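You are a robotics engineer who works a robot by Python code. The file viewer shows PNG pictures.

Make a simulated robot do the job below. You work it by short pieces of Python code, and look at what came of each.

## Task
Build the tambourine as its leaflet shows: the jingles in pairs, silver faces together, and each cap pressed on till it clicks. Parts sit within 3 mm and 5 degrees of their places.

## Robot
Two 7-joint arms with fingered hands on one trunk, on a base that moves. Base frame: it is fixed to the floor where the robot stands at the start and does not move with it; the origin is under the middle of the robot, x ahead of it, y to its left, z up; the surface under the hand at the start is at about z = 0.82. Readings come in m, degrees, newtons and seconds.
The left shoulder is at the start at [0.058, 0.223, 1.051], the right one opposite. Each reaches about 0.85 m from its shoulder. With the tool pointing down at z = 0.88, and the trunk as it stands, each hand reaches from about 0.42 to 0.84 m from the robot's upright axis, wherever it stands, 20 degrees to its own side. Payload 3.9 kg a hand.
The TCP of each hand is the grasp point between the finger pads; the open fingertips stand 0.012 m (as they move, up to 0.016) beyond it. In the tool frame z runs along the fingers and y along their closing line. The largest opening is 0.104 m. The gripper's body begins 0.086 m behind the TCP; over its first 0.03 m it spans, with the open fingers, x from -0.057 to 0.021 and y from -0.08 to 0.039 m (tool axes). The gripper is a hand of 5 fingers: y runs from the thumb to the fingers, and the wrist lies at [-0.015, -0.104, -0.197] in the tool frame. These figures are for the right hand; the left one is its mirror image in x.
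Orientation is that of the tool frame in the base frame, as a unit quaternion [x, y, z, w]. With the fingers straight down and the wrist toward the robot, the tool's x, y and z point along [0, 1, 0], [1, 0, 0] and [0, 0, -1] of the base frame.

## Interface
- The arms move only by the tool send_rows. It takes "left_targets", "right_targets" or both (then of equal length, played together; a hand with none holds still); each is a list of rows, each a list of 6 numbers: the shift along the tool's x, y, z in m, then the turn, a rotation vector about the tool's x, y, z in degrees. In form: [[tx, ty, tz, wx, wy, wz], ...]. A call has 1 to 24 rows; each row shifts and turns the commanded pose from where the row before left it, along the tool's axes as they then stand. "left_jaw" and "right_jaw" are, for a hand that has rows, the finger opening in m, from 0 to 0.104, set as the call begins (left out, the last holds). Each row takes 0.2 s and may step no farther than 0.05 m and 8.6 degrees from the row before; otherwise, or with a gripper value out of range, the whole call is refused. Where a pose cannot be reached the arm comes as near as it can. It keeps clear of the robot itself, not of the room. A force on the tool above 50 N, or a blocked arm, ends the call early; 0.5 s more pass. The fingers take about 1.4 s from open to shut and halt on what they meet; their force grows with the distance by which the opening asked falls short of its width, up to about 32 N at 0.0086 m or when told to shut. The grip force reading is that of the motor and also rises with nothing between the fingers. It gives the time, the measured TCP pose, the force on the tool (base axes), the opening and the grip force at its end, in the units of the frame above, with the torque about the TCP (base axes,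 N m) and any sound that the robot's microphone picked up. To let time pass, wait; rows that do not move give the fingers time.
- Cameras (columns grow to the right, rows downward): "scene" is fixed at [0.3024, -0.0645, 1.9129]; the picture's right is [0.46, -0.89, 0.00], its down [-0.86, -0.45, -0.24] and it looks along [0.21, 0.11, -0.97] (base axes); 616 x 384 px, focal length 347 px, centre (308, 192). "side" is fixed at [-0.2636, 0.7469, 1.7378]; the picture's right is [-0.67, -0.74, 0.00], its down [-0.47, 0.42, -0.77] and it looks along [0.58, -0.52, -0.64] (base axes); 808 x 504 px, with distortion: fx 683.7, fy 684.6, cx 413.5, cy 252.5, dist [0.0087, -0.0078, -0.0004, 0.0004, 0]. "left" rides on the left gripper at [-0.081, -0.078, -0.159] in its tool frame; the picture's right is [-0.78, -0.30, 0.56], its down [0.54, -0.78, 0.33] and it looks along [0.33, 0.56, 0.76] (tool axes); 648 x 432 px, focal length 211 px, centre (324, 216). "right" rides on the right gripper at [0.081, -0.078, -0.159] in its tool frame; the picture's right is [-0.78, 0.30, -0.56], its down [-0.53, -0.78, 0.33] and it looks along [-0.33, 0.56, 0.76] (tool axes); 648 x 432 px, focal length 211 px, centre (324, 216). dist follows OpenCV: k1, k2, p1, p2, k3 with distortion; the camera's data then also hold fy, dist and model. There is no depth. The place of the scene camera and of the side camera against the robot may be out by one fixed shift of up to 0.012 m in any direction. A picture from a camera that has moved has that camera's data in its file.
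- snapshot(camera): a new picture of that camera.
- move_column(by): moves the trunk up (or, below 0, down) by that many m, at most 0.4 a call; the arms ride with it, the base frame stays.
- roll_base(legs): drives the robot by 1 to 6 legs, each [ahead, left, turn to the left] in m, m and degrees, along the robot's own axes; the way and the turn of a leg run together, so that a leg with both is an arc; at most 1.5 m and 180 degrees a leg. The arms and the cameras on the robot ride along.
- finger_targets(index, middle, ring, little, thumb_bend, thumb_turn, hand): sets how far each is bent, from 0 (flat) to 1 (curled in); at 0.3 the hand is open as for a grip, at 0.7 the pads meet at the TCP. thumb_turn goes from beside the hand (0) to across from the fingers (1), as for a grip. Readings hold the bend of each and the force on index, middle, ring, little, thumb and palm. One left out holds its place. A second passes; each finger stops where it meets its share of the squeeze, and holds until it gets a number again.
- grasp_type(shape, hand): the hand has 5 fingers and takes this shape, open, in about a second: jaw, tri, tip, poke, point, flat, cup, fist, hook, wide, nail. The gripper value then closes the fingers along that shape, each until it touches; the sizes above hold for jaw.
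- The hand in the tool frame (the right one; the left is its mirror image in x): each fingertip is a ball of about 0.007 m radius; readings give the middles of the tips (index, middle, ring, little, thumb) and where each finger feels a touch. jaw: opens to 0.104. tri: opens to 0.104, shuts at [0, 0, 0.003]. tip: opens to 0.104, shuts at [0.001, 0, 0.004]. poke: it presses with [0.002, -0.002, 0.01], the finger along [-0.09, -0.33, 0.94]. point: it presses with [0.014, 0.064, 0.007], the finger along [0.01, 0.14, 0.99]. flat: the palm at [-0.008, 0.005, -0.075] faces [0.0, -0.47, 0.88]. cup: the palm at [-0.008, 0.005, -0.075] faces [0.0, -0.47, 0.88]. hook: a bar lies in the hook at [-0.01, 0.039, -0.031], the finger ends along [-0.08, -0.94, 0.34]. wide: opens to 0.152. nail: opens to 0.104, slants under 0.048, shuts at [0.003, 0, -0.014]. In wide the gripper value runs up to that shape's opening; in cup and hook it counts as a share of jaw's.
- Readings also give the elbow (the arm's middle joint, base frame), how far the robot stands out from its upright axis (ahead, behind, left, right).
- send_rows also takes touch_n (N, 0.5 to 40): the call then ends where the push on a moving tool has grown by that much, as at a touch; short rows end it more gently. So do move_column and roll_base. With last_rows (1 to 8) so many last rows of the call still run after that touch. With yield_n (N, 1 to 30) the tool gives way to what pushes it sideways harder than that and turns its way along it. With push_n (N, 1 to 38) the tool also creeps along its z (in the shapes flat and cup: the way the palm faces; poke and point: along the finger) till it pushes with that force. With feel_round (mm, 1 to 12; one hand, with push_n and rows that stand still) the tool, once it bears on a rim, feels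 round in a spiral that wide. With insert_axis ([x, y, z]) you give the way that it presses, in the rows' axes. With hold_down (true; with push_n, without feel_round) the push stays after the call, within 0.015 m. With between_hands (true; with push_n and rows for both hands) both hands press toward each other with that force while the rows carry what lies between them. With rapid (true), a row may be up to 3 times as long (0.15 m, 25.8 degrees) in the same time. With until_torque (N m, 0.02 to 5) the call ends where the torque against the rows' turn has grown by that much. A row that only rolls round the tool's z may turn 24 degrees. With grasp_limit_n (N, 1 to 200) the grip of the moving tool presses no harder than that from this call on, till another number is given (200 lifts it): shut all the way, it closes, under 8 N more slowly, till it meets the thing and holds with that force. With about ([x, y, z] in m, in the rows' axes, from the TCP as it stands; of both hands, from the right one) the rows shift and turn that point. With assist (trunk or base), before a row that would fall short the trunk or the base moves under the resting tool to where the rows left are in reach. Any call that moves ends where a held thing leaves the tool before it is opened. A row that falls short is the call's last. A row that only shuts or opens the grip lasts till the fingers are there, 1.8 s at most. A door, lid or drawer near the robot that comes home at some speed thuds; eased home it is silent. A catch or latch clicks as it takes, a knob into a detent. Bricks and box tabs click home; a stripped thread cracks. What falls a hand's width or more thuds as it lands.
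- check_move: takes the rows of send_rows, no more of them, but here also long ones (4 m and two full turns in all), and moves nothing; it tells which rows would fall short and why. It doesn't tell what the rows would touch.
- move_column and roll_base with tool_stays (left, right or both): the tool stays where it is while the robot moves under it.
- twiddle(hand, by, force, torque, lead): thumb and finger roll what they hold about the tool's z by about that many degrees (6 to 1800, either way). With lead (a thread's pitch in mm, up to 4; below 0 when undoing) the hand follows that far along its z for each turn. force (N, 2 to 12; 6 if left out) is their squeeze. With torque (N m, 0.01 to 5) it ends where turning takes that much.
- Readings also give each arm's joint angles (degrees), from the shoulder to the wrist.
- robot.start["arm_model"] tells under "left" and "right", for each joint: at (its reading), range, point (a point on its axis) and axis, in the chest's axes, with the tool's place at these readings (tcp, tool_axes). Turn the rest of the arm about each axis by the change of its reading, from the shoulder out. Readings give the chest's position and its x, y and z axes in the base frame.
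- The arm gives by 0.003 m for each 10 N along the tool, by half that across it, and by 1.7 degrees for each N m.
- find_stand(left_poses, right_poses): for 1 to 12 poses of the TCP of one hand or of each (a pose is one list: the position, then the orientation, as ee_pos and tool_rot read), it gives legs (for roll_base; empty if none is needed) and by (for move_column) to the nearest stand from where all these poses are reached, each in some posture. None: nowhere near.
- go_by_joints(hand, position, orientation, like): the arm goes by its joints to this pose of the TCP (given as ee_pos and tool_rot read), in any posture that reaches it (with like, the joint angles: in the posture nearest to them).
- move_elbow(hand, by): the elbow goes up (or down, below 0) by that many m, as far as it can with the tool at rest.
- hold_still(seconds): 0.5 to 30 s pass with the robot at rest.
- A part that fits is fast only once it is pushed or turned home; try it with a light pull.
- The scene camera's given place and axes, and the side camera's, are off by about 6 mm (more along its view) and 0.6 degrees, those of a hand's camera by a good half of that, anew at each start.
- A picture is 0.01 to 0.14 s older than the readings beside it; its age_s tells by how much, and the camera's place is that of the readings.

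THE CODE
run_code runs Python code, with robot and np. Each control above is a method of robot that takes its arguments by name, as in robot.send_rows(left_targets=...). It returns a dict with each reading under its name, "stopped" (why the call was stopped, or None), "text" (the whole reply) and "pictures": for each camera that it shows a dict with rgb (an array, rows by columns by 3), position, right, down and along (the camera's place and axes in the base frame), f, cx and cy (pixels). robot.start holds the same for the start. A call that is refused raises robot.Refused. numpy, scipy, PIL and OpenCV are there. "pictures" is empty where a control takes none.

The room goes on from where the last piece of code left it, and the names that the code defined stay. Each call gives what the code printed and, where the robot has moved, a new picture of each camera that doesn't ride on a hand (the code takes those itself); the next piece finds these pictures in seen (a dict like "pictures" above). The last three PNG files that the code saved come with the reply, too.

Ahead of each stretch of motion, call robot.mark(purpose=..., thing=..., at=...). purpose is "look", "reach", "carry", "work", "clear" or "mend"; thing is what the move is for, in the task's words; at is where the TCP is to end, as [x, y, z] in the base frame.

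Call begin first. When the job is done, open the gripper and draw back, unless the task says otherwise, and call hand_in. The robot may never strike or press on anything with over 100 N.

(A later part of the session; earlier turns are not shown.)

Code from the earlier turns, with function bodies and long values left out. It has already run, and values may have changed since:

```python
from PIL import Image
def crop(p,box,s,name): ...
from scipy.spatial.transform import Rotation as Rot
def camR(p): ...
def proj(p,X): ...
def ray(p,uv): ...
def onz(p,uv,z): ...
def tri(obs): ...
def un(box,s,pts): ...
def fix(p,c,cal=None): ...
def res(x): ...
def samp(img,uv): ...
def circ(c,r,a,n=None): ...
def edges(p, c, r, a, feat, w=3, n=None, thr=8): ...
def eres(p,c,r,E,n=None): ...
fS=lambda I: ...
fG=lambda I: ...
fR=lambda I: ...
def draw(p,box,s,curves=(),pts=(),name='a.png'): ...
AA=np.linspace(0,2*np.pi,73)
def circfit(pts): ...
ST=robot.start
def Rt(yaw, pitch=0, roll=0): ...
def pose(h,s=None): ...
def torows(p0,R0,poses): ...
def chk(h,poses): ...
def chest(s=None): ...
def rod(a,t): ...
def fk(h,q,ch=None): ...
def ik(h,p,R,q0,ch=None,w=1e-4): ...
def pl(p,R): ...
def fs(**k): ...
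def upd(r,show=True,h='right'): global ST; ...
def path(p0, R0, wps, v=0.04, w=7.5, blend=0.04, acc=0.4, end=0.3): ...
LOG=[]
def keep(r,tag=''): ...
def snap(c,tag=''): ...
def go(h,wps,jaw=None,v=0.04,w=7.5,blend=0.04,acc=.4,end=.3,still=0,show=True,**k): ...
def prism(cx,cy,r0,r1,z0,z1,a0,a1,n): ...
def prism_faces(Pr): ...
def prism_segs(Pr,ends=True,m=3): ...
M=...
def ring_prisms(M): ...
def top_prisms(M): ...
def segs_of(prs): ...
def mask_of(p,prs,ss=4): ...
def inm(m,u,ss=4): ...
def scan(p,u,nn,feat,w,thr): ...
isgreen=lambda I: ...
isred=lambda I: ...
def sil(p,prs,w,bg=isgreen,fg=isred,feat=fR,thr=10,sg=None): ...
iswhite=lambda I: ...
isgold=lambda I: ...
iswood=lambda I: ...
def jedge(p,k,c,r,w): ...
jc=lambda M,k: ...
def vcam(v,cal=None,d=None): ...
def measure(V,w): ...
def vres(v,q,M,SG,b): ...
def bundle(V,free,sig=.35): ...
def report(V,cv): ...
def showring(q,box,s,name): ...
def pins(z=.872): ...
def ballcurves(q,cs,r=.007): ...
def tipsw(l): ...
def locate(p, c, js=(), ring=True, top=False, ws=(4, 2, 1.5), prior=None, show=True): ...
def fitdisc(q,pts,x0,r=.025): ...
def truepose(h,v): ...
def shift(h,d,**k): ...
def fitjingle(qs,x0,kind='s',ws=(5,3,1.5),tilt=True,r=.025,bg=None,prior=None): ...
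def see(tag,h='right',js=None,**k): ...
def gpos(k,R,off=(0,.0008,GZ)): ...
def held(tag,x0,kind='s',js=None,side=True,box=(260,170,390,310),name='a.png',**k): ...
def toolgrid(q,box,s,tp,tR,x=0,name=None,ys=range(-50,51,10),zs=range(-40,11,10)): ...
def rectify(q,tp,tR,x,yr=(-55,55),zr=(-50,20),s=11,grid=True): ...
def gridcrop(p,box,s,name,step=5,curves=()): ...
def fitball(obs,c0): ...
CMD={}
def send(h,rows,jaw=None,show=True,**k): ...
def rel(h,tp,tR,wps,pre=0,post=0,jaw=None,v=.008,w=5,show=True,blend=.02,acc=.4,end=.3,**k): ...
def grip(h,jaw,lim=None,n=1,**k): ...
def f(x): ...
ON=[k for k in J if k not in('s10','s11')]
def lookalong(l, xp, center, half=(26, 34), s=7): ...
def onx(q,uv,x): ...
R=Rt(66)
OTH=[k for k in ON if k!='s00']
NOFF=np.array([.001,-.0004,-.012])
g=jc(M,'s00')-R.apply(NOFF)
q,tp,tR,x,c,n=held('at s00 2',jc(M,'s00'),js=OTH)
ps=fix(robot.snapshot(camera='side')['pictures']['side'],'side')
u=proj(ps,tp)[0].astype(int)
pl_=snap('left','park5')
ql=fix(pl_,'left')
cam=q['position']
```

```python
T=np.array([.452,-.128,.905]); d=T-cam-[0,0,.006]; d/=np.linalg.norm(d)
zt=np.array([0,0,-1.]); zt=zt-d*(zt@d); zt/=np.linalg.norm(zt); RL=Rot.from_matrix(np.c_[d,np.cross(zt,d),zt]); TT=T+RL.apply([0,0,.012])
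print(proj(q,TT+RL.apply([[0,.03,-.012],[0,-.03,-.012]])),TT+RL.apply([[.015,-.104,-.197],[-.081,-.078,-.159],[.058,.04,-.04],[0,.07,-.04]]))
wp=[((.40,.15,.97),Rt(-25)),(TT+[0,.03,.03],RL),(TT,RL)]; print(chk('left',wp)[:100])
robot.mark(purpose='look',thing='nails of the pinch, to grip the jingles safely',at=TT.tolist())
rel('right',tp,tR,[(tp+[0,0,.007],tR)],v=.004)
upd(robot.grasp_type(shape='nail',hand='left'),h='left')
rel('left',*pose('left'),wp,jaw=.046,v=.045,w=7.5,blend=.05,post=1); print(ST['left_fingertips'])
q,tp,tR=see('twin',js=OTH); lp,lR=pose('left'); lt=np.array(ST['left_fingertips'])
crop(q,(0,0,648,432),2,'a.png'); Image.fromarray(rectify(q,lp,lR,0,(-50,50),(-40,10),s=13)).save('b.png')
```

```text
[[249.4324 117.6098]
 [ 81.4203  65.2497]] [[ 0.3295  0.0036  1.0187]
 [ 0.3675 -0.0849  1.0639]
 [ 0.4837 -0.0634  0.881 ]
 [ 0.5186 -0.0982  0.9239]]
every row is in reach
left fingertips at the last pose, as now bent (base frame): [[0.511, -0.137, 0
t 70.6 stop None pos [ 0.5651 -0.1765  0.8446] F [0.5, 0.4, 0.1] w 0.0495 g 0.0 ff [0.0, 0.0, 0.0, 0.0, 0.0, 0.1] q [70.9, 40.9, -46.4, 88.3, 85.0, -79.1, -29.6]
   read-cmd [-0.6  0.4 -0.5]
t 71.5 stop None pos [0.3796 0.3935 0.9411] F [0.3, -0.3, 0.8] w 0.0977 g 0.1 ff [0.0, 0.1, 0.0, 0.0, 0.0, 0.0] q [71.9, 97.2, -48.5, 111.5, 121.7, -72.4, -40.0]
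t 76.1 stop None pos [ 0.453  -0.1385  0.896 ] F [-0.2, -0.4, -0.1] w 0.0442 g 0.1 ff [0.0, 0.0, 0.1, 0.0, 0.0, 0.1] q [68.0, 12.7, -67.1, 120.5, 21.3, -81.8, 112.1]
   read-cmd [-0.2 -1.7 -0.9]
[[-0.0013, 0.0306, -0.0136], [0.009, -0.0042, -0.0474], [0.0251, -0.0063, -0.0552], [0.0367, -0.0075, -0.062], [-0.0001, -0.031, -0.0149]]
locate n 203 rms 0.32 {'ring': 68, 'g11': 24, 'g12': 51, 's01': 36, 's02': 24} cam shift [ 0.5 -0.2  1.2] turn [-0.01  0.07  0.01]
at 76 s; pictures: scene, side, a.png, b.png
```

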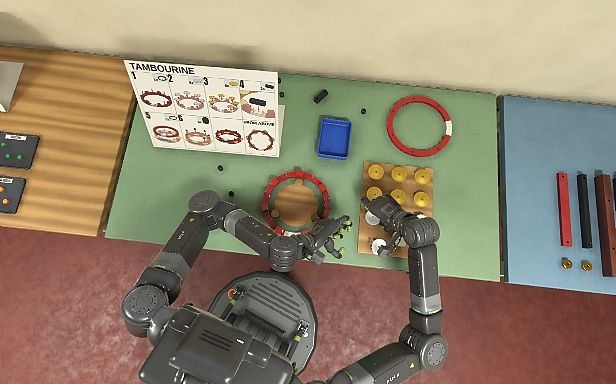

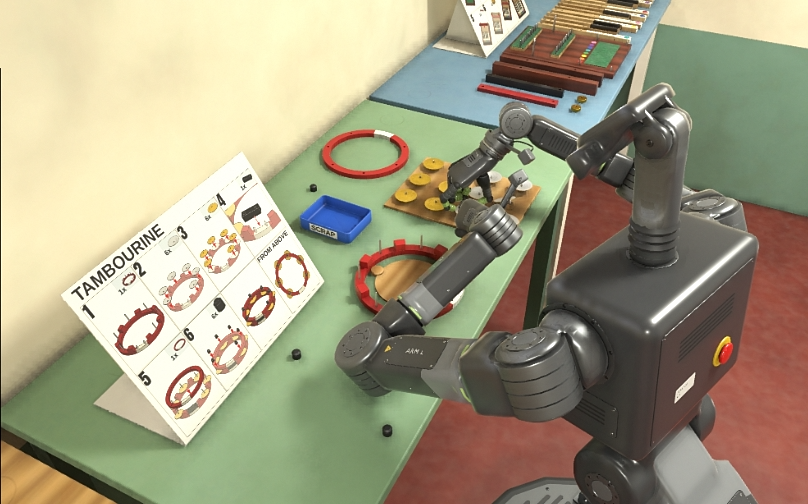

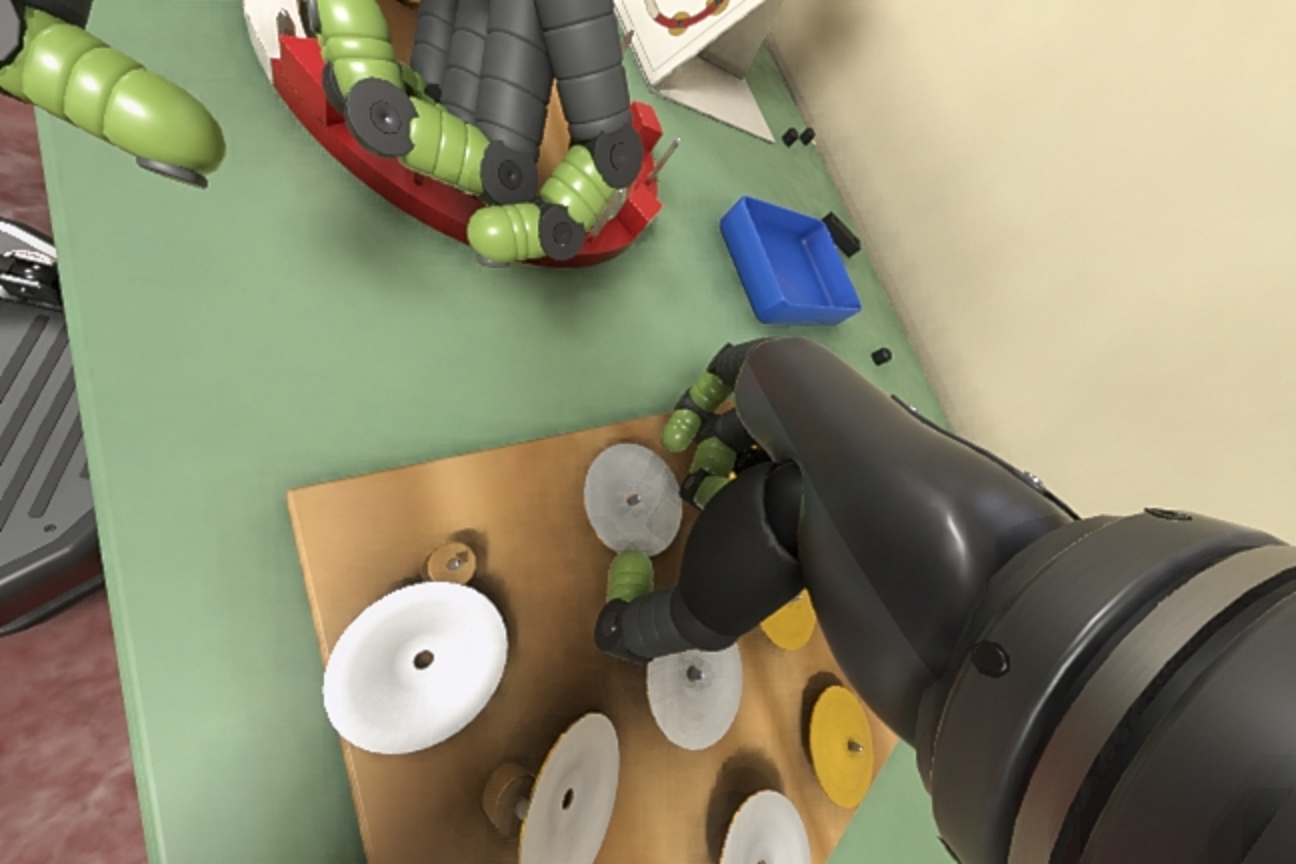

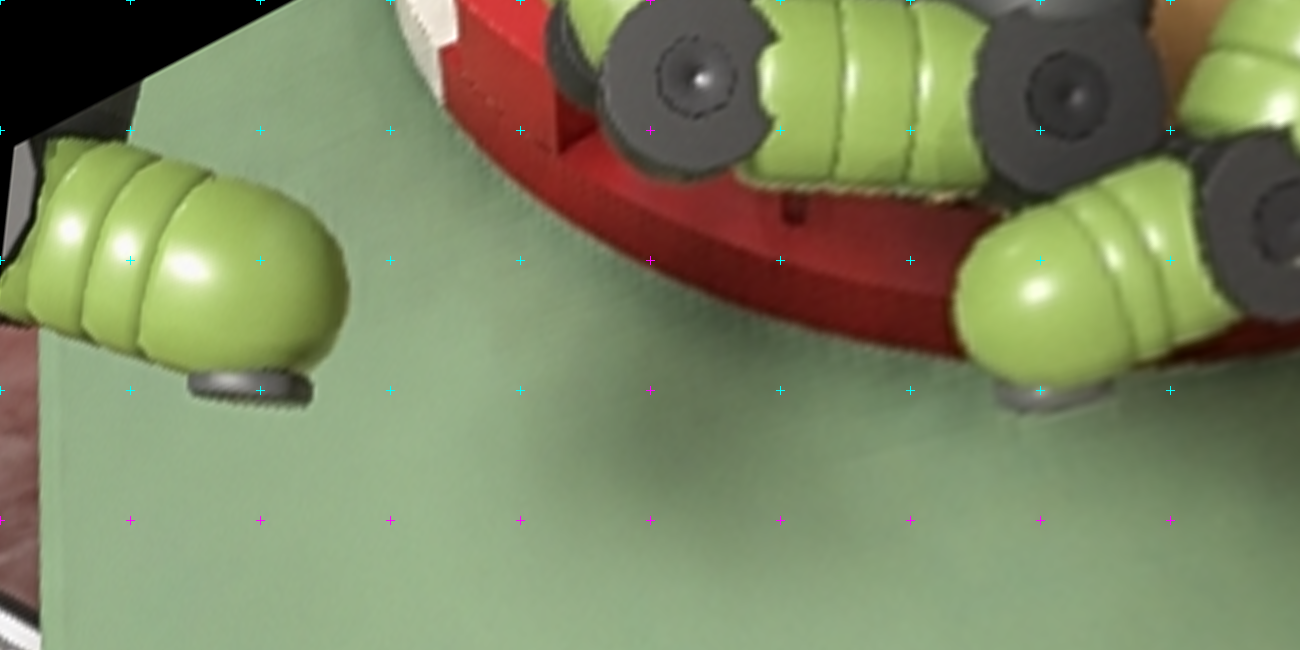

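```python
NAILIM=rectify(q,lp,lR,0,(-50,50),(-40,10),s=13)
upd(robot.grasp_type(shape='tri',hand='left'),h='left')
grip('left',0.054,n=2)
q1,_,_=see('twin tri54',js=OTH,show=False); lp,lR=pose('left'); i1=rectify(q1,lp,lR,0,(-50,50),(-30,18),s=12)
r=send('left',[[.0001,0,0,0,0,0]],0.044,grasp_limit_n=3); print(r['left_fingertips'])
fr=[fix(robot.snapshot(camera='right')['pictures']['right'],'right') for i in range(4)]
r=upd(robot.hold_still(seconds=.5),h='left'); print(r['left_fingertips'])
q2,_,_=see('twin tri44',js=OTH,show=False); lp,lR=pose('left')
Image.fromarray(np.vstack([i1,rectify(q2,lp,lR,0,(-50,50),(-30,18),s=12)])).save('a.png')
Image.fromarray(np.vstack([rectify({**q2,'rgb':f['rgb']},lp,lR,0,(-50,50),(-15,15),s=10) for f in fr])).save('b.png')
Image.fromarray(rectify(q2,lp,lR,-9,(0,50),(-30,18),s=14)).save('c.png')
```

```text
t 77.0 stop None pos [ 0.4529 -0.1386  0.896 ] F [-0.5, -0.3, -0.4] w 0.0973 g 0.1 ff [0.1, 0.0, 0.0, 0.0, 0.0, 0.1] q [68.0, 12.6, -67.1, 120.5, 21.3, -81.8, 112.1]
t 78.7 stop None pos [ 0.4529 -0.1386  0.896 ] F [0.2, 0.0, 0.3] w 0.0537 g 0.1 ff [0.1, 0.1, 0.0, 0.1, 0.0, 0.0] q [68.0, 12.6, -67.1, 120.5, 21.3, -81.8, 112.1]
   read-cmd [-0.3 -1.8 -0.9]
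   tips [-0.0072, 0.0339, 0.0045] [0.009, 0.0342, 0.0045] [0.0003, -0.0343, 0.0025] []
t 79.8 stop None pos [ 0.4529 -0.1386  0.896 ] F [-0.2, 0.3, 0.0] w 0.044 g 0.0 ff [0.0, 0.1, 0.0, 0.0, 0.0, 0.0] q [68.0, 12.6, -67.1, 120.5, 21.3, -81.8, 112.1]
   read-cmd [-0.3 -1.9 -0.8]
[[-0.0078, 0.0289, 0.0042], [0.0088, 0.0294, 0.0037], [0.0251, -0.0063, -0.0552], [0.0376, -0.0079, -0.0619], [-0.0005, -0.0288, 0.0029]]
t 80.3 stop None pos [ 0.4529 -0.1386  0.896 ] F [-0.5, -0.5, 0.1] w 0.044 g 0.0 ff [0.0, 0.1, 0.1, 0.0, 0.0, 0.0] q [68.0, 12.6, -67.1, 120.5, 21.3, -81.8, 112.1]
[[-0.0078, 0.0289, 0.0042], [0.0088, 0.0294, 0.0037], [0.0251, -0.0063, -0.0552], [0.0376, -0.0079, -0.0619], [-0.0003, -0.0306, 0.0027]]
at 80 s; pictures: scene, side, a.png, b.png, c.png
```

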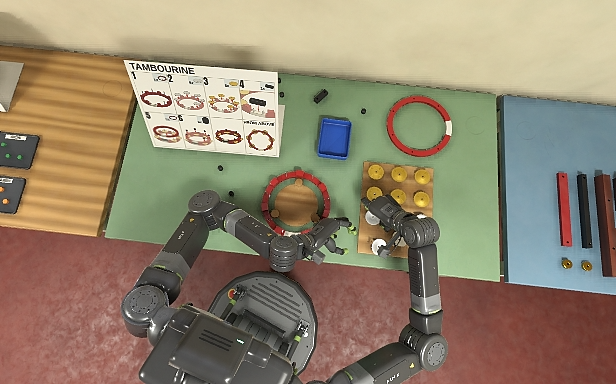

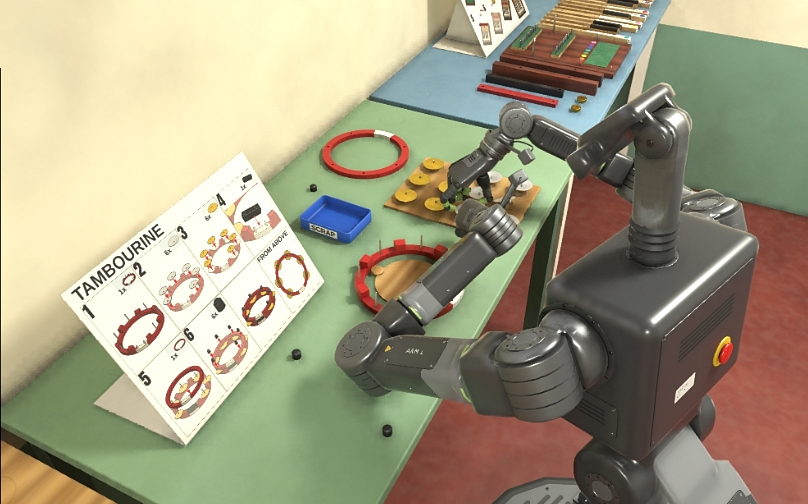

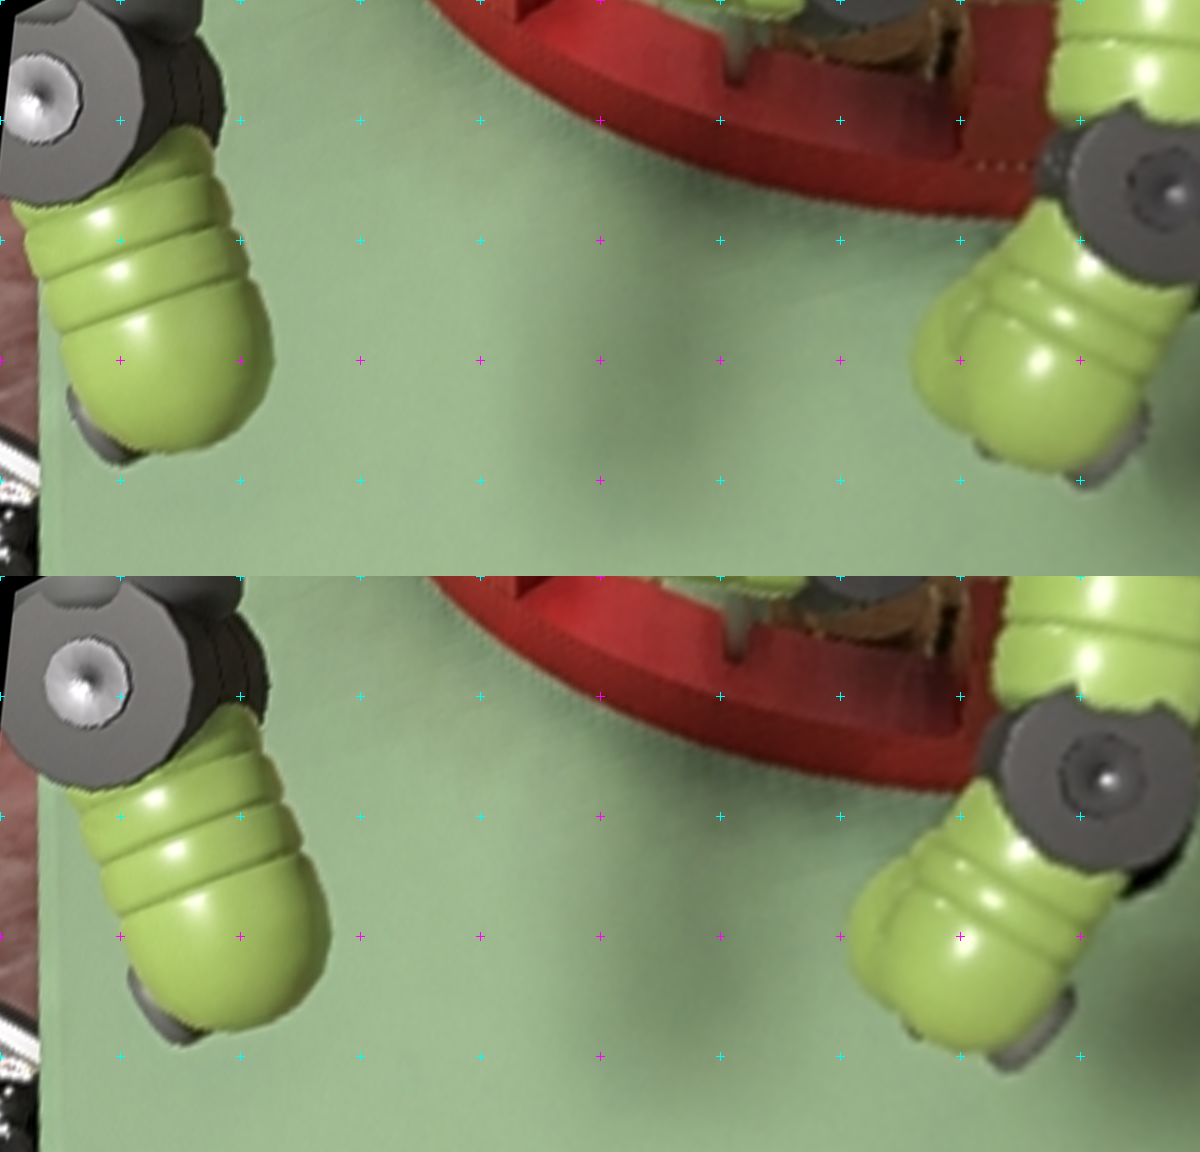

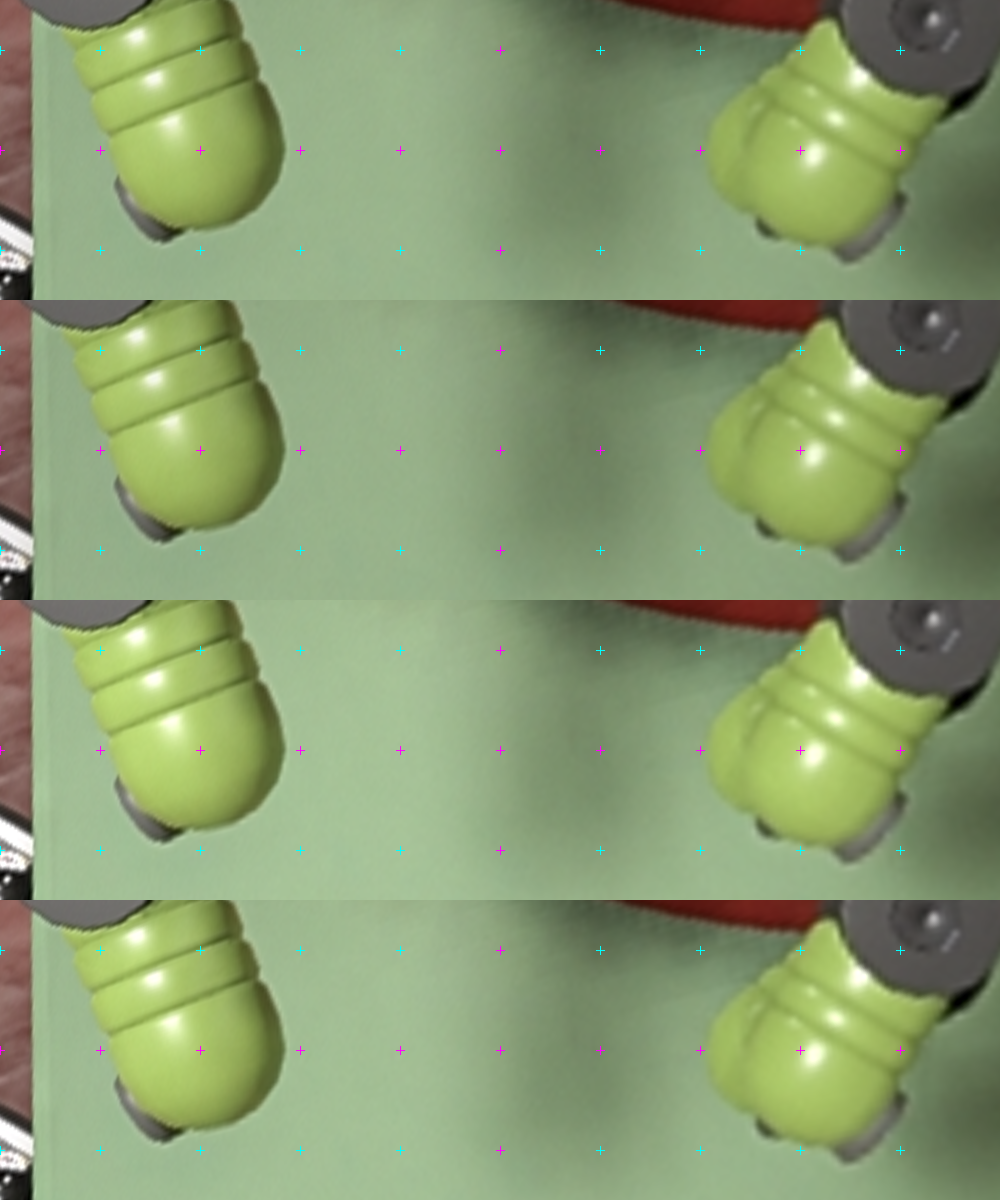

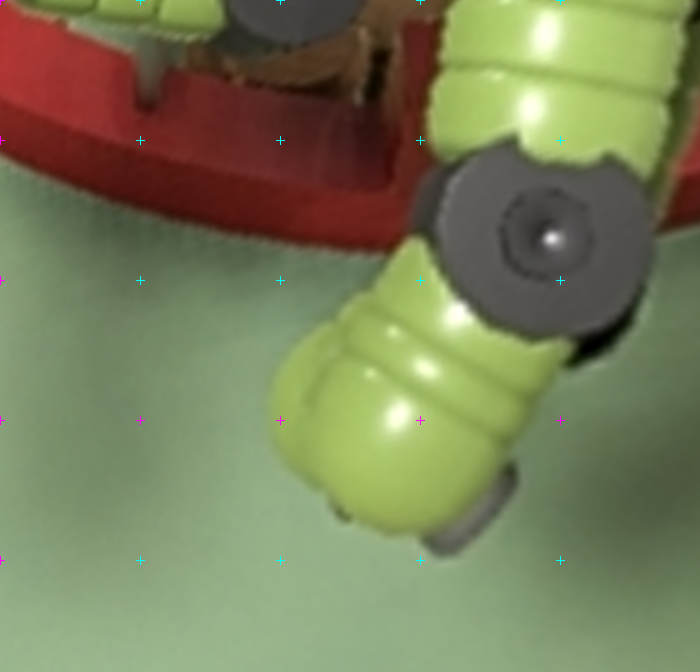

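```python
def both(wl,wr,lj=None,rj=None,vl=.045,vr=.02,wl_=7.5,wr_=7.5,base=None,show=True,post=0,**k):
    b=base or {}; o={}
    for h,wp,v,w in (('left',wl,vl,wl_),('right',wr,vr,wr_)):
        p0,R0=b.get(h,pose(h)); o[h]=torows(p0,R0,path(p0,R0,wp,v,w,.04))
    n=max(len(r) for r in o.values())+post; a={}
    for h,j in (('left',lj),('right',rj)):
        a[h+'_targets']=o[h]+[[0.]*6]*(n-len(o[h]))
        if j is not None: a[h+'_jaw']=j
    c0={h:CMD.get(h,pose(h)) for h in o}; r=upd(robot.send_rows(**a,**k),show)
    for h in o:
        p,R=c0[h]
        for w in o[h]: p=p+R.apply(w[:3]); R=R*Rot.from_rotvec(w[3:],degrees=True)
        CMD[h]=pose(h) if r['stopped'] else (p,R)
    return r
PARK=(np.array([0.38,0.39,0.94]),Rt(-55))
robot.mark(purpose='clear',thing='room over the base ring',at=PARK[0].tolist())
both([(TT+[0,.05,.05],RL),((.40,.18,.97),Rt(-25)),PARK],[(pose('right')[0]+[0,0,.025],pose('right')[1])],vr=.005)
R=Rt(66,1.5); TOFF=np.array([0,.0016,.0003]); g=jc(M,'s00')-R.apply(TOFF)
robot.mark(purpose='reach',thing='silver-up jingle',at=g.tolist())
upd(robot.grasp_type(shape='tri',hand='right'))
q,tp,tR=see('above s00 tri',js=OTH)
rel('right',tp,tR,[(g+[0,0,.012],R)],jaw=.057,v=.002,w=1,post=1)
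q,tp,tR=see('pre s00 tri',js=OTH); print((g-tp)*1000,ST['right_fingertips'])
rel('right',tp,tR,[(g+(tp-g)*[.25,.25,0],R)],v=.004,post=1)
q,tp,tR,x,c,n=held('at s00 tri',jc(M,'s00'),js=OTH); print('peg in tool',tR.inv().apply(jc(M,'s00')-tp)*1000)
```

```text
t 84.7 stop None pos [ 0.5627 -0.1765  0.8701] F [-0.2, -0.8, 0.4] w 0.0495 g 0.1 ff [0.0, 0.0, 0.0, 0.0, 0.1, 0.0] q [73.4, 40.7, -45.8, 88.7, 85.9, -81.6, -28.0]
t 85.6 stop None pos [ 0.5627 -0.1765  0.8701] F [0.1, -0.2, 0.2] w 0.0992 g 0.1 ff [0.0, 0.0, 0.0, 0.0, 0.0, 0.0] q [73.4, 40.7, -45.8, 88.7, 85.9, -81.6, -28.0]
locate n 372 rms 0.25 {'ring': 170, 'g02': 12, 'g10': 33, 'g11': 31, 'g12': 53, 's01': 41, 's02': 32} cam shift [-0.8 -0.2 -0.4] turn [0.03 0.02 0.05]
t 87.3 stop None pos [ 0.5636 -0.1792  0.8629] F [0.5, -1.0, 0.6] w 0.0574 g 0.0 ff [0.0, 0.0, 0.0, 0.0, 0.0, 0.0] q [71.9, 41.4, -45.3, 89.0, 86.0, -80.1, -29.1]
   read-cmd [-1.5 -0.3 -0.3]
locate n 339 rms 0.25 {'ring': 166, 'g10': 19, 'g11': 28, 'g12': 53, 's01': 43, 's02': 30} cam shift [ 0.8  0.5 -0.2] turn [-0.02  0.11 -0.03]
[ -2.7714   0.2236 -11.6435] [[0.0092, 0.036, 0.005], [-0.0096, 0.0353, 0.004], [-0.0246, -0.0067, -0.0553], [-0.0359, -0.0074, -0.0613], [0.0, -0.0357, 0.0028]]
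t 88.7 stop None pos [ 0.5631 -0.1799  0.8508] F [0.4, 0.9, 0.5] w 0.0578 g 0.1 ff [0.0, 0.0, 0.0, 0.0, 0.0, 0.1] q [70.2, 41.8, -45.2, 89.3, 85.9, -78.9, -29.7]
   read-cmd [ 0.1 -1.2 -0.7]
jingle [ 0.5624 -0.1768  0.8505] tilt [0.4 0.5] n [120, 120] rms 0.18 sd [0.1 0.1 0.2] [0.3 0.3]
in tool [ 1.4372  2.8963 -0.666 ] normal [-0.0083  0.0177 -0.9998]
peg in tool [ 1.6792  2.5019 -0.7534]
at 89 s; pictures: scene, side, a.png
```

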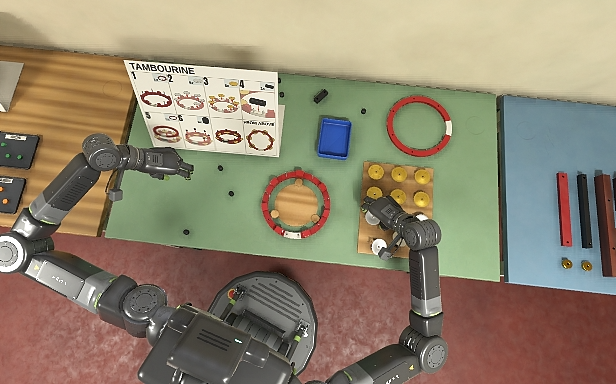

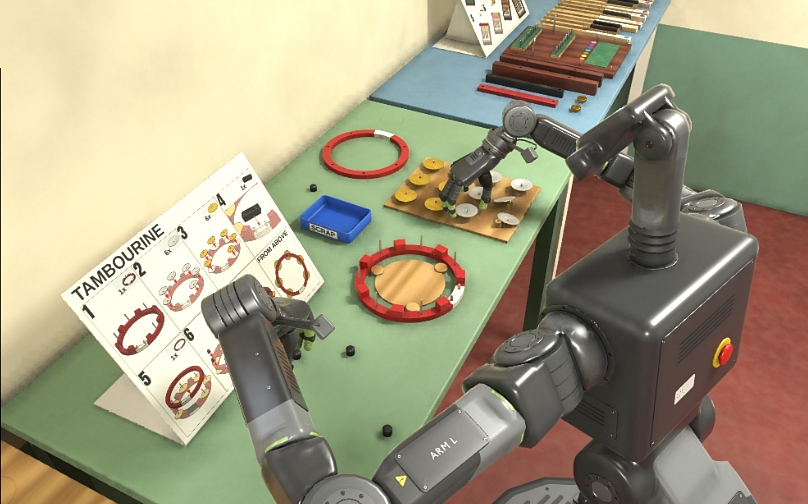

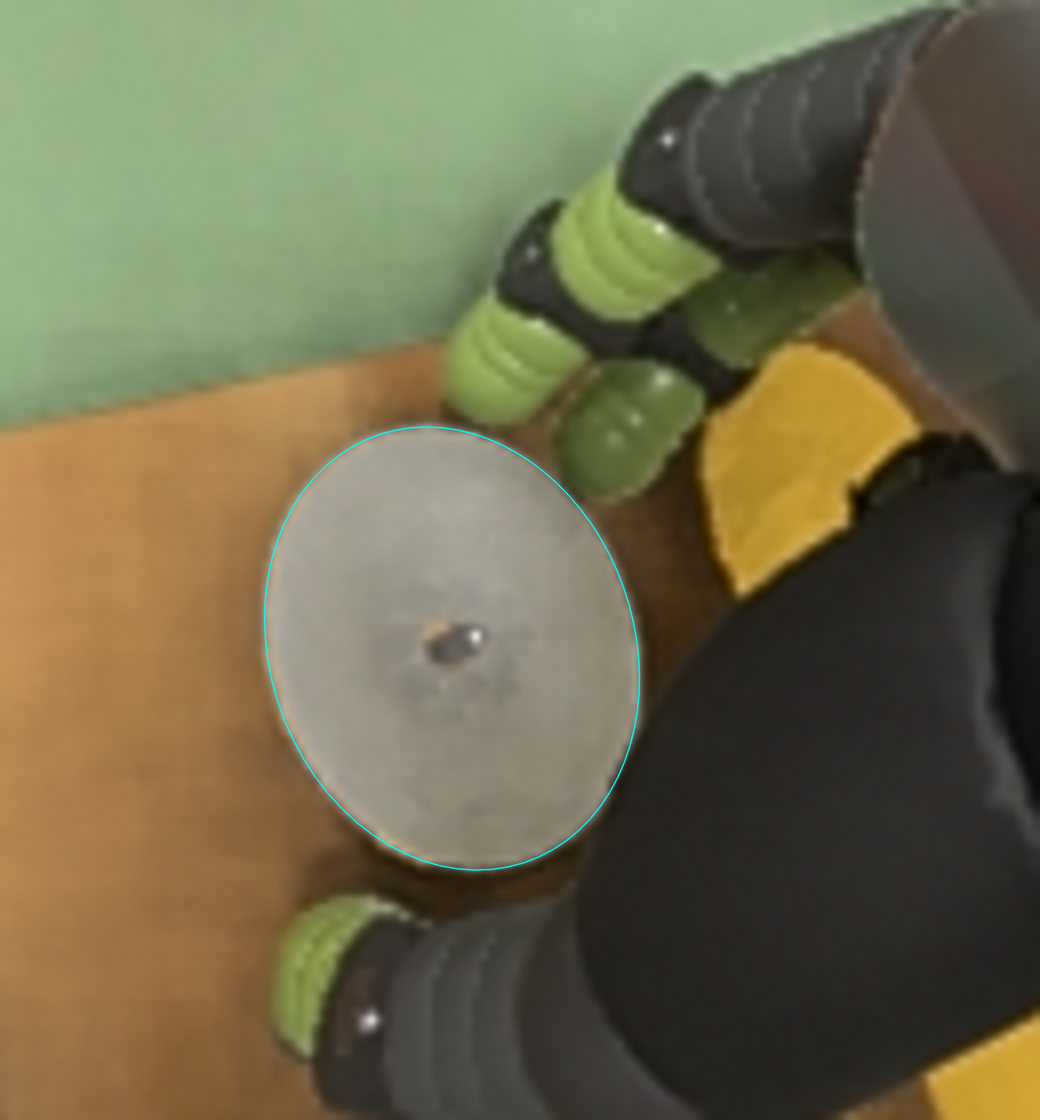

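```python
r=grip('right',0.042,4,n=3)
q,tp,tR,x,c,n=held('grip s00 tri',jc(M,'s00'),js=OTH)
```

```text
t 90.1 stop None pos [ 0.5634 -0.1798  0.8507] F [0.5, 0.5, 0.1] w 0.046 g 4.4 ff [2.0, 2.0, 0.0, 0.0, 2.9, 0.0] q [70.2, 41.8, -45.2, 89.3, 85.9, -78.9, -29.7]
   read-cmd [ 0.4 -1.1 -0.8]
   tips [0.0085, 0.03, 0.0037] [-0.0096, 0.0289, 0.0041] [0.0001, -0.03, 0.0023] [('right_touch', [[0.0083, 0.0238, 0.0032], [-0.0074, 0.0239, 0.0044], None, None, [0.0015, -0.0242, 0.0023]])]
jingle [ 0.5619 -0.1781  0.8501] tilt [ 1.  -0.7] n [114, 99] rms 0.25 sd [0.1 0.1 0.2] [0.4 0.3]
in tool [ 1.5733  1.3248 -0.4509] normal [ 0.0057  0.0009 -1.    ]
at 90 s; pictures: scene, side, a.png
```

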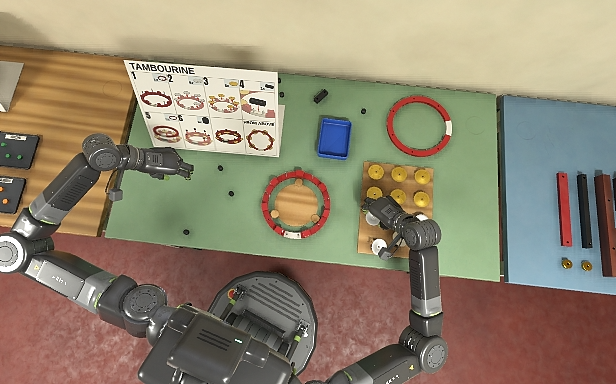

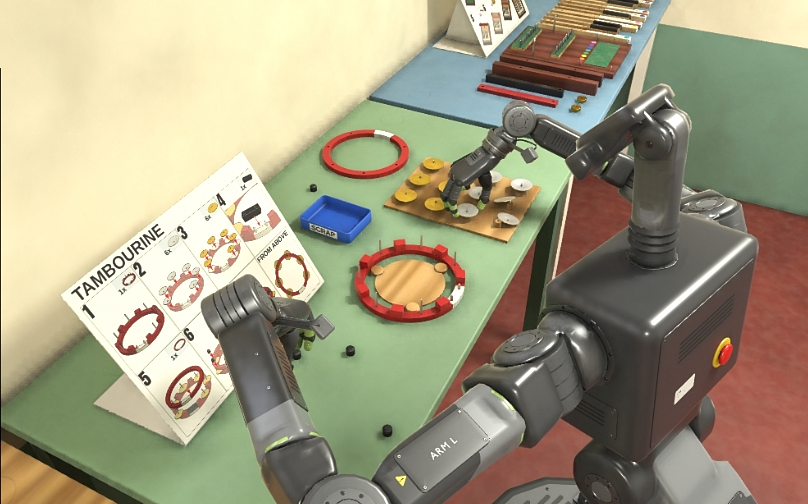

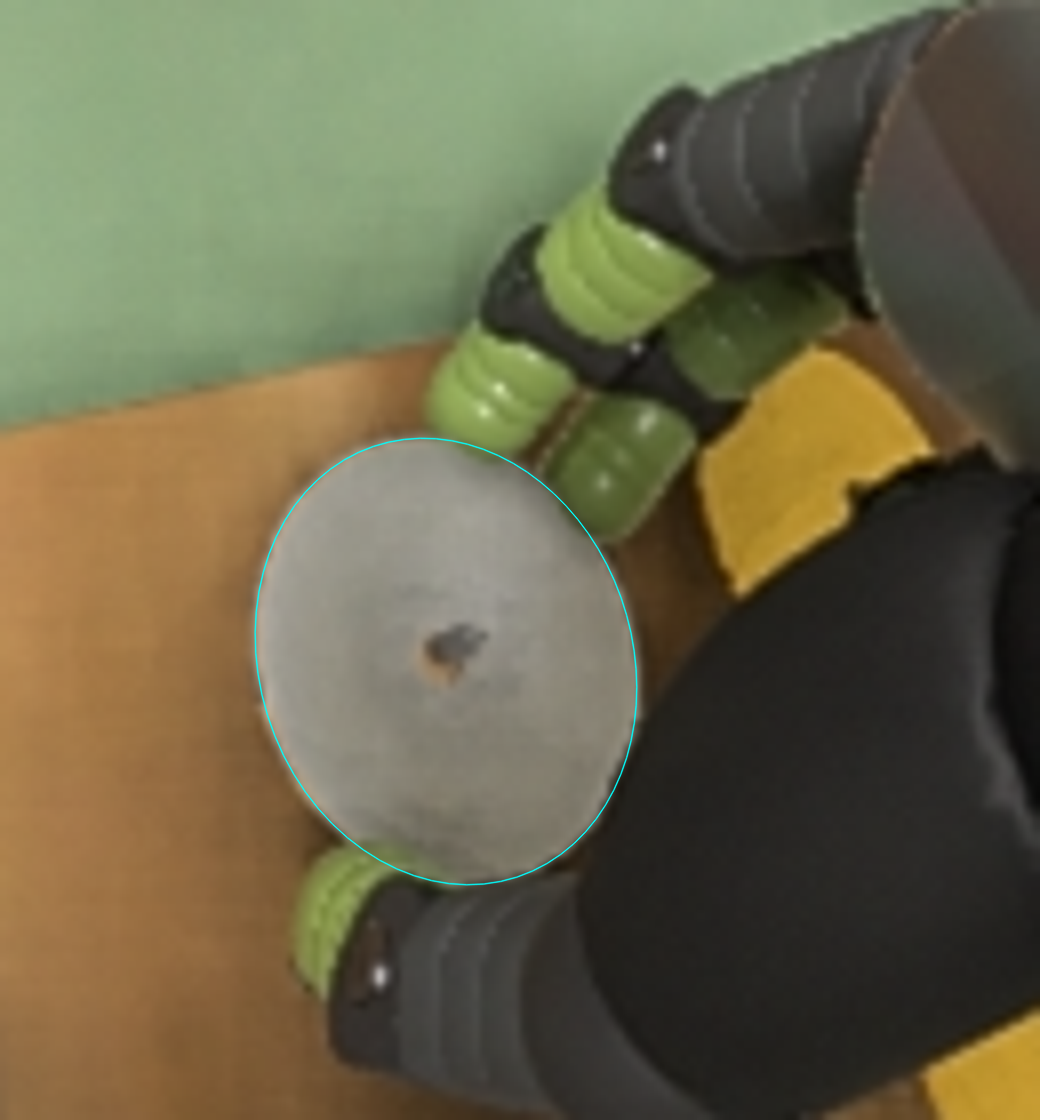

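```python
ON=[k for k in ON if k!='s00']; TOFF=np.array([.0012,.0013,-.0002])
ZT=0.872
def pin(i): return pins(ZT)[i-1]
def level(R,n):
    # turn R so that the tool-frame normal n stands upright
    w=R.apply(n); ax=np.cross(w,[0,0,1]); return Rot.from_rotvec(ax/max(np.linalg.norm(ax),1e-9)*np.arcsin(min(1,np.linalg.norm(ax))))*R
HC,HN=c.copy(),n.copy()
R=level(Rt(66),HN); hov=pin(1)+[0,0,.0072+.005]-R.apply(HC)
robot.mark(purpose='carry',thing='silver-up jingle',at=(hov-[0,0,.035]).tolist())
up=tp+(jc(M,'s00')-x[:3])*[1,1,0]
rel('right',tp,tR,[(up+[0,0,.012],tR)],v=.004)
q,tp,tR,x,c,n=held('lifted s00',tp*0+pose('right')[0]+tR.apply(HC),js=ON)
```

```text
t 91.6 stop None pos [ 0.5606 -0.1786  0.8638] F [-0.5, 0.0, 0.0] w 0.0458 g 4.0 ff [1.8, 1.8, 0.0, 0.0, 3.3, 0.1] q [71.7, 41.5, -44.9, 89.5, 86.3, -80.2, -28.6]
   read-cmd [-2.4 -0.9  0.2]
jingle [ 0.5612 -0.1766  0.8638] tilt [ 0.8 -0.1] n [111, 110] rms 0.28 sd [0.1 0.1 0.2] [0.4 0.3]
in tool [ 0.6688  2.4182 -0.3853] normal [-0.0014  0.0067 -1.    ]
at 92 s; pictures: scene, side, a.png
```

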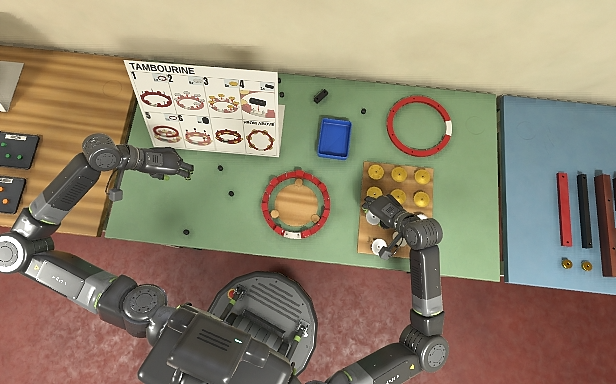

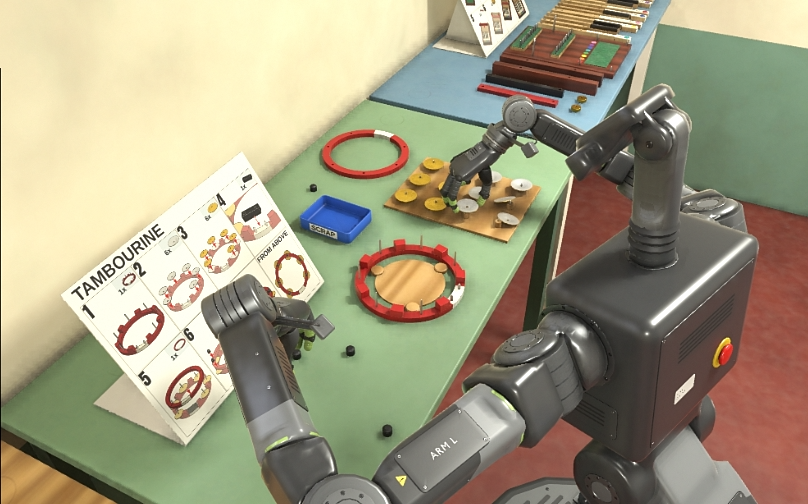

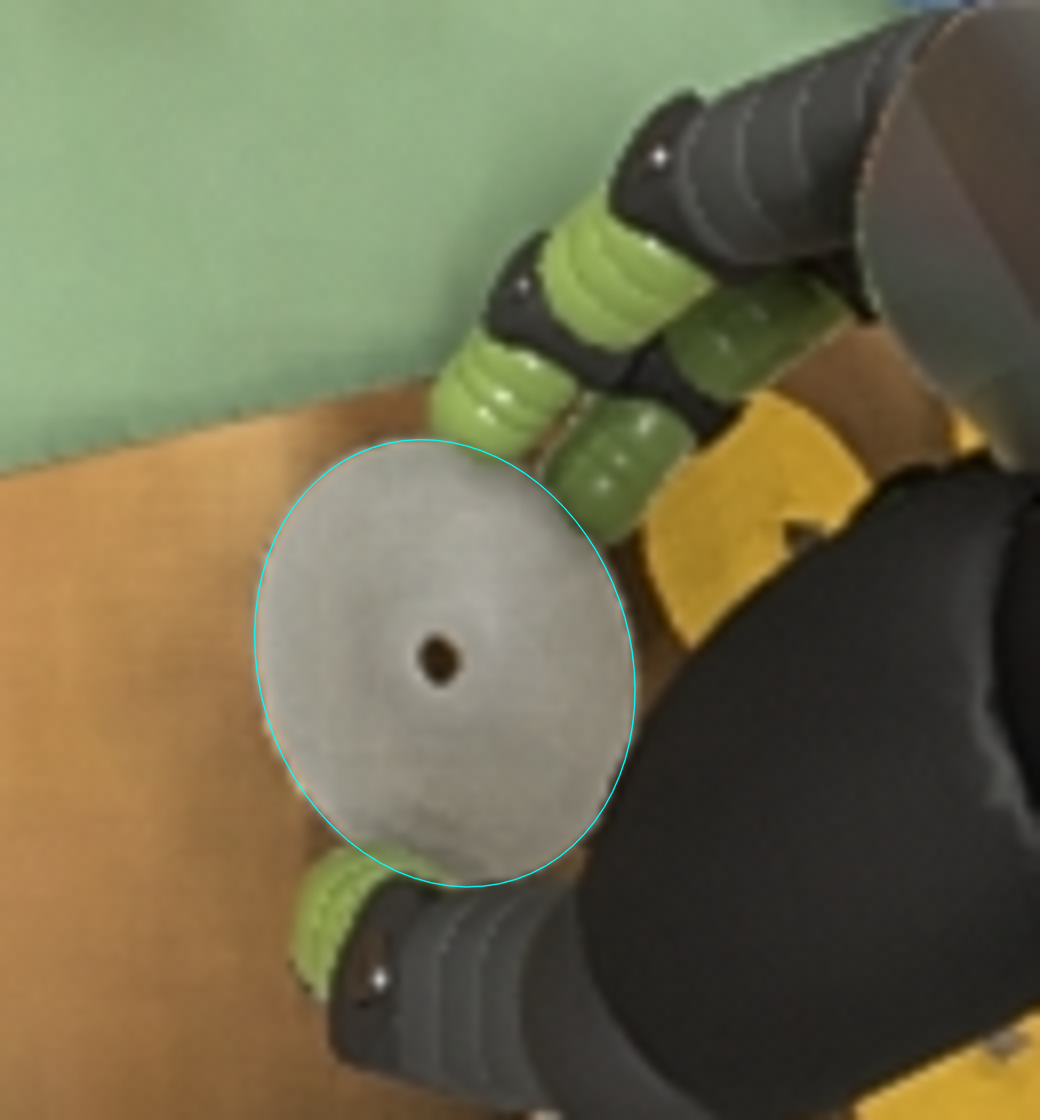

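```python
MOUNT={}
for h in ('left','right'):
    ps_=[];rs=[]
    for l in LOG:
        if l['c']==h:
            f_=fix(l['p'],h); p0,R0=l['pose']; ps_.append(R0.inv().apply(f_['position']-p0)); rs.append(R0.inv()*Rot.from_matrix(camR(f_).T))
    rs=Rot.concatenate(rs); MOUNT[h]=(np.median(ps_,0),rs.mean()); print(h,MOUNT[h][0],np.std(ps_,0)*1000,np.degrees((rs*rs.mean().inv()).magnitude()).round(2)[-8:],np.round((np.array(ps_[-4:])-MOUNT[h][0])*1000,1))
def toolof(q,h):
    R=Rot.from_matrix(camR(q).T)*MOUNT[h][1].inv(); return q['position']-R.apply(MOUNT[h][0]),R
def see(tag,h='right',js=None,top=True,show=False,**k):
    p=snap(h,tag); q,v=locate(p,h,ON if js is None else js,top=top,show=show,**k); LOG[-1]['v']=v; LOG[-1]['q']=q
    return (q,)+toolof(q,h)
def inhand(q,tp,tR,c,n,kind,extra=(),prior=None,ws=(3,1.5)):
    w=tR.apply(n); x0=np.r_[tp+tR.apply(c),-w[1],w[0]]
    x=fitjingle([q]+list(extra),x0,kind,ws=ws,prior=prior)
    return x,tR.inv().apply(x[:3]-tp),tR.inv().apply(Rot.from_rotvec([*x[3:],0]).apply([0,0,1]))
tp,tR=toolof(q,'right'); HC=tR.inv().apply(x[:3]-tp); HN=n.copy(); print(HC*1000)
R=level(Rt(66),HN); hov=pin(1)+[0,0,.0072+.005]-R.apply(HC)
rel('right',tp,tR,[(tp+[0,0,.035],tR),(hov+[0,0,.018],R),(hov,R)],v=.025,blend=.018,post=1)
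q,tp,tR=see('hover p1',show=True)
x,c,n=inhand(q,tp,tR,HC,HN,'s'); print(c*1000,n)
hole=lambda x,kind:x[:3]+Rot.from_rotvec([*x[3:],0]).apply([0,0,-.0066 if kind=='s' else .006])
print('hole - pin',(hole(x,'s')-pin(1))*1000,'with the old hold',(tp+tR.apply(HC-HN*.0066)-pin(1))*1000)
def ringdraw(q,box,s,cu=(),name='a.png'):
    return draw(q,box,s,[v for pr in ring_prisms(M) for v in pr[2:]]+list(cu)+[np.array([p_,p_-[0,0,.036]]) for p_ in pins(ZT)],name=name)
ringdraw(q,(170,60,400,330),4.5,[circ(x[:3],.025,AA,x[3:])])
ql=locate(snap('left','watch'),'left',[],top=True)[0]; u=proj(ql,pin(1))[0].astype(int); ringdraw(ql,(u[0]-40,max(0,u[1]-30),u[0]+40,u[1]+40),11,[circ(x[:3],.025,AA,x[3:])],'b.png');
```

```text
left [-0.0773 -0.0807 -0.1597] [0.3078 0.3526 0.377 ] [0.09 0.07 0.03 0.03 0.03 0.02] [[-0.1  0.1 -0. ]
 [-0.1  0.1 -0. ]
 [ 0.   0.  -0. ]
 [-0.  -0.   0. ]]
right [ 0.0772 -0.0757 -0.1577] [0.9925 0.9528 0.9095] [0.12 0.11 0.11 0.08 0.17 0.1  0.09 0.16] [[-0.3 -0.8  0. ]
 [ 0.5 -1.1 -0.3]
 [ 0.6 -1.  -0.4]
 [-0.5  0.2 -0.1]]
[ 1.0567  1.7347 -0.0989]
t 94.2 stop None pos [ 0.4611 -0.0391  0.8853] F [-0.4, -0.6, -0.1] w 0.0458 g 4.1 ff [1.7, 1.7, 0.0, 0.1, 3.2, 0.0] q [73.7, 33.1, -52.0, 113.1, 75.2, -80.8, 3.2]
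   read-cmd [-1.  -0.2  1.2]
locate n 273 rms 0.32 {'ring': 162, 'g01': 20, 'g10': 55, 'g11': 36} cam shift [ 0.2 -0.2  0.9] turn [-0.03  0.12  0.05]
jingle [ 0.4614 -0.0377  0.8837] tilt [-0.4 -1. ] n [113] rms 0.31 sd [0.3 0.2 0.5] [0.6 0.5]
[0.7245 2.1319 0.8994] [ 0.0193  0.0144 -0.9997]
hole - pin [1.7449 0.4542 5.0816] with the old hold [1.1706 0.3139 6.0736]
locate n 299 rms 0.23 {'ring': 159, 'top': 140} cam shift [0.2 0.5 0.9] turn [0.04 0.12 0.1 ]
at 94 s; pictures: scene, side, a.png, b.png
```

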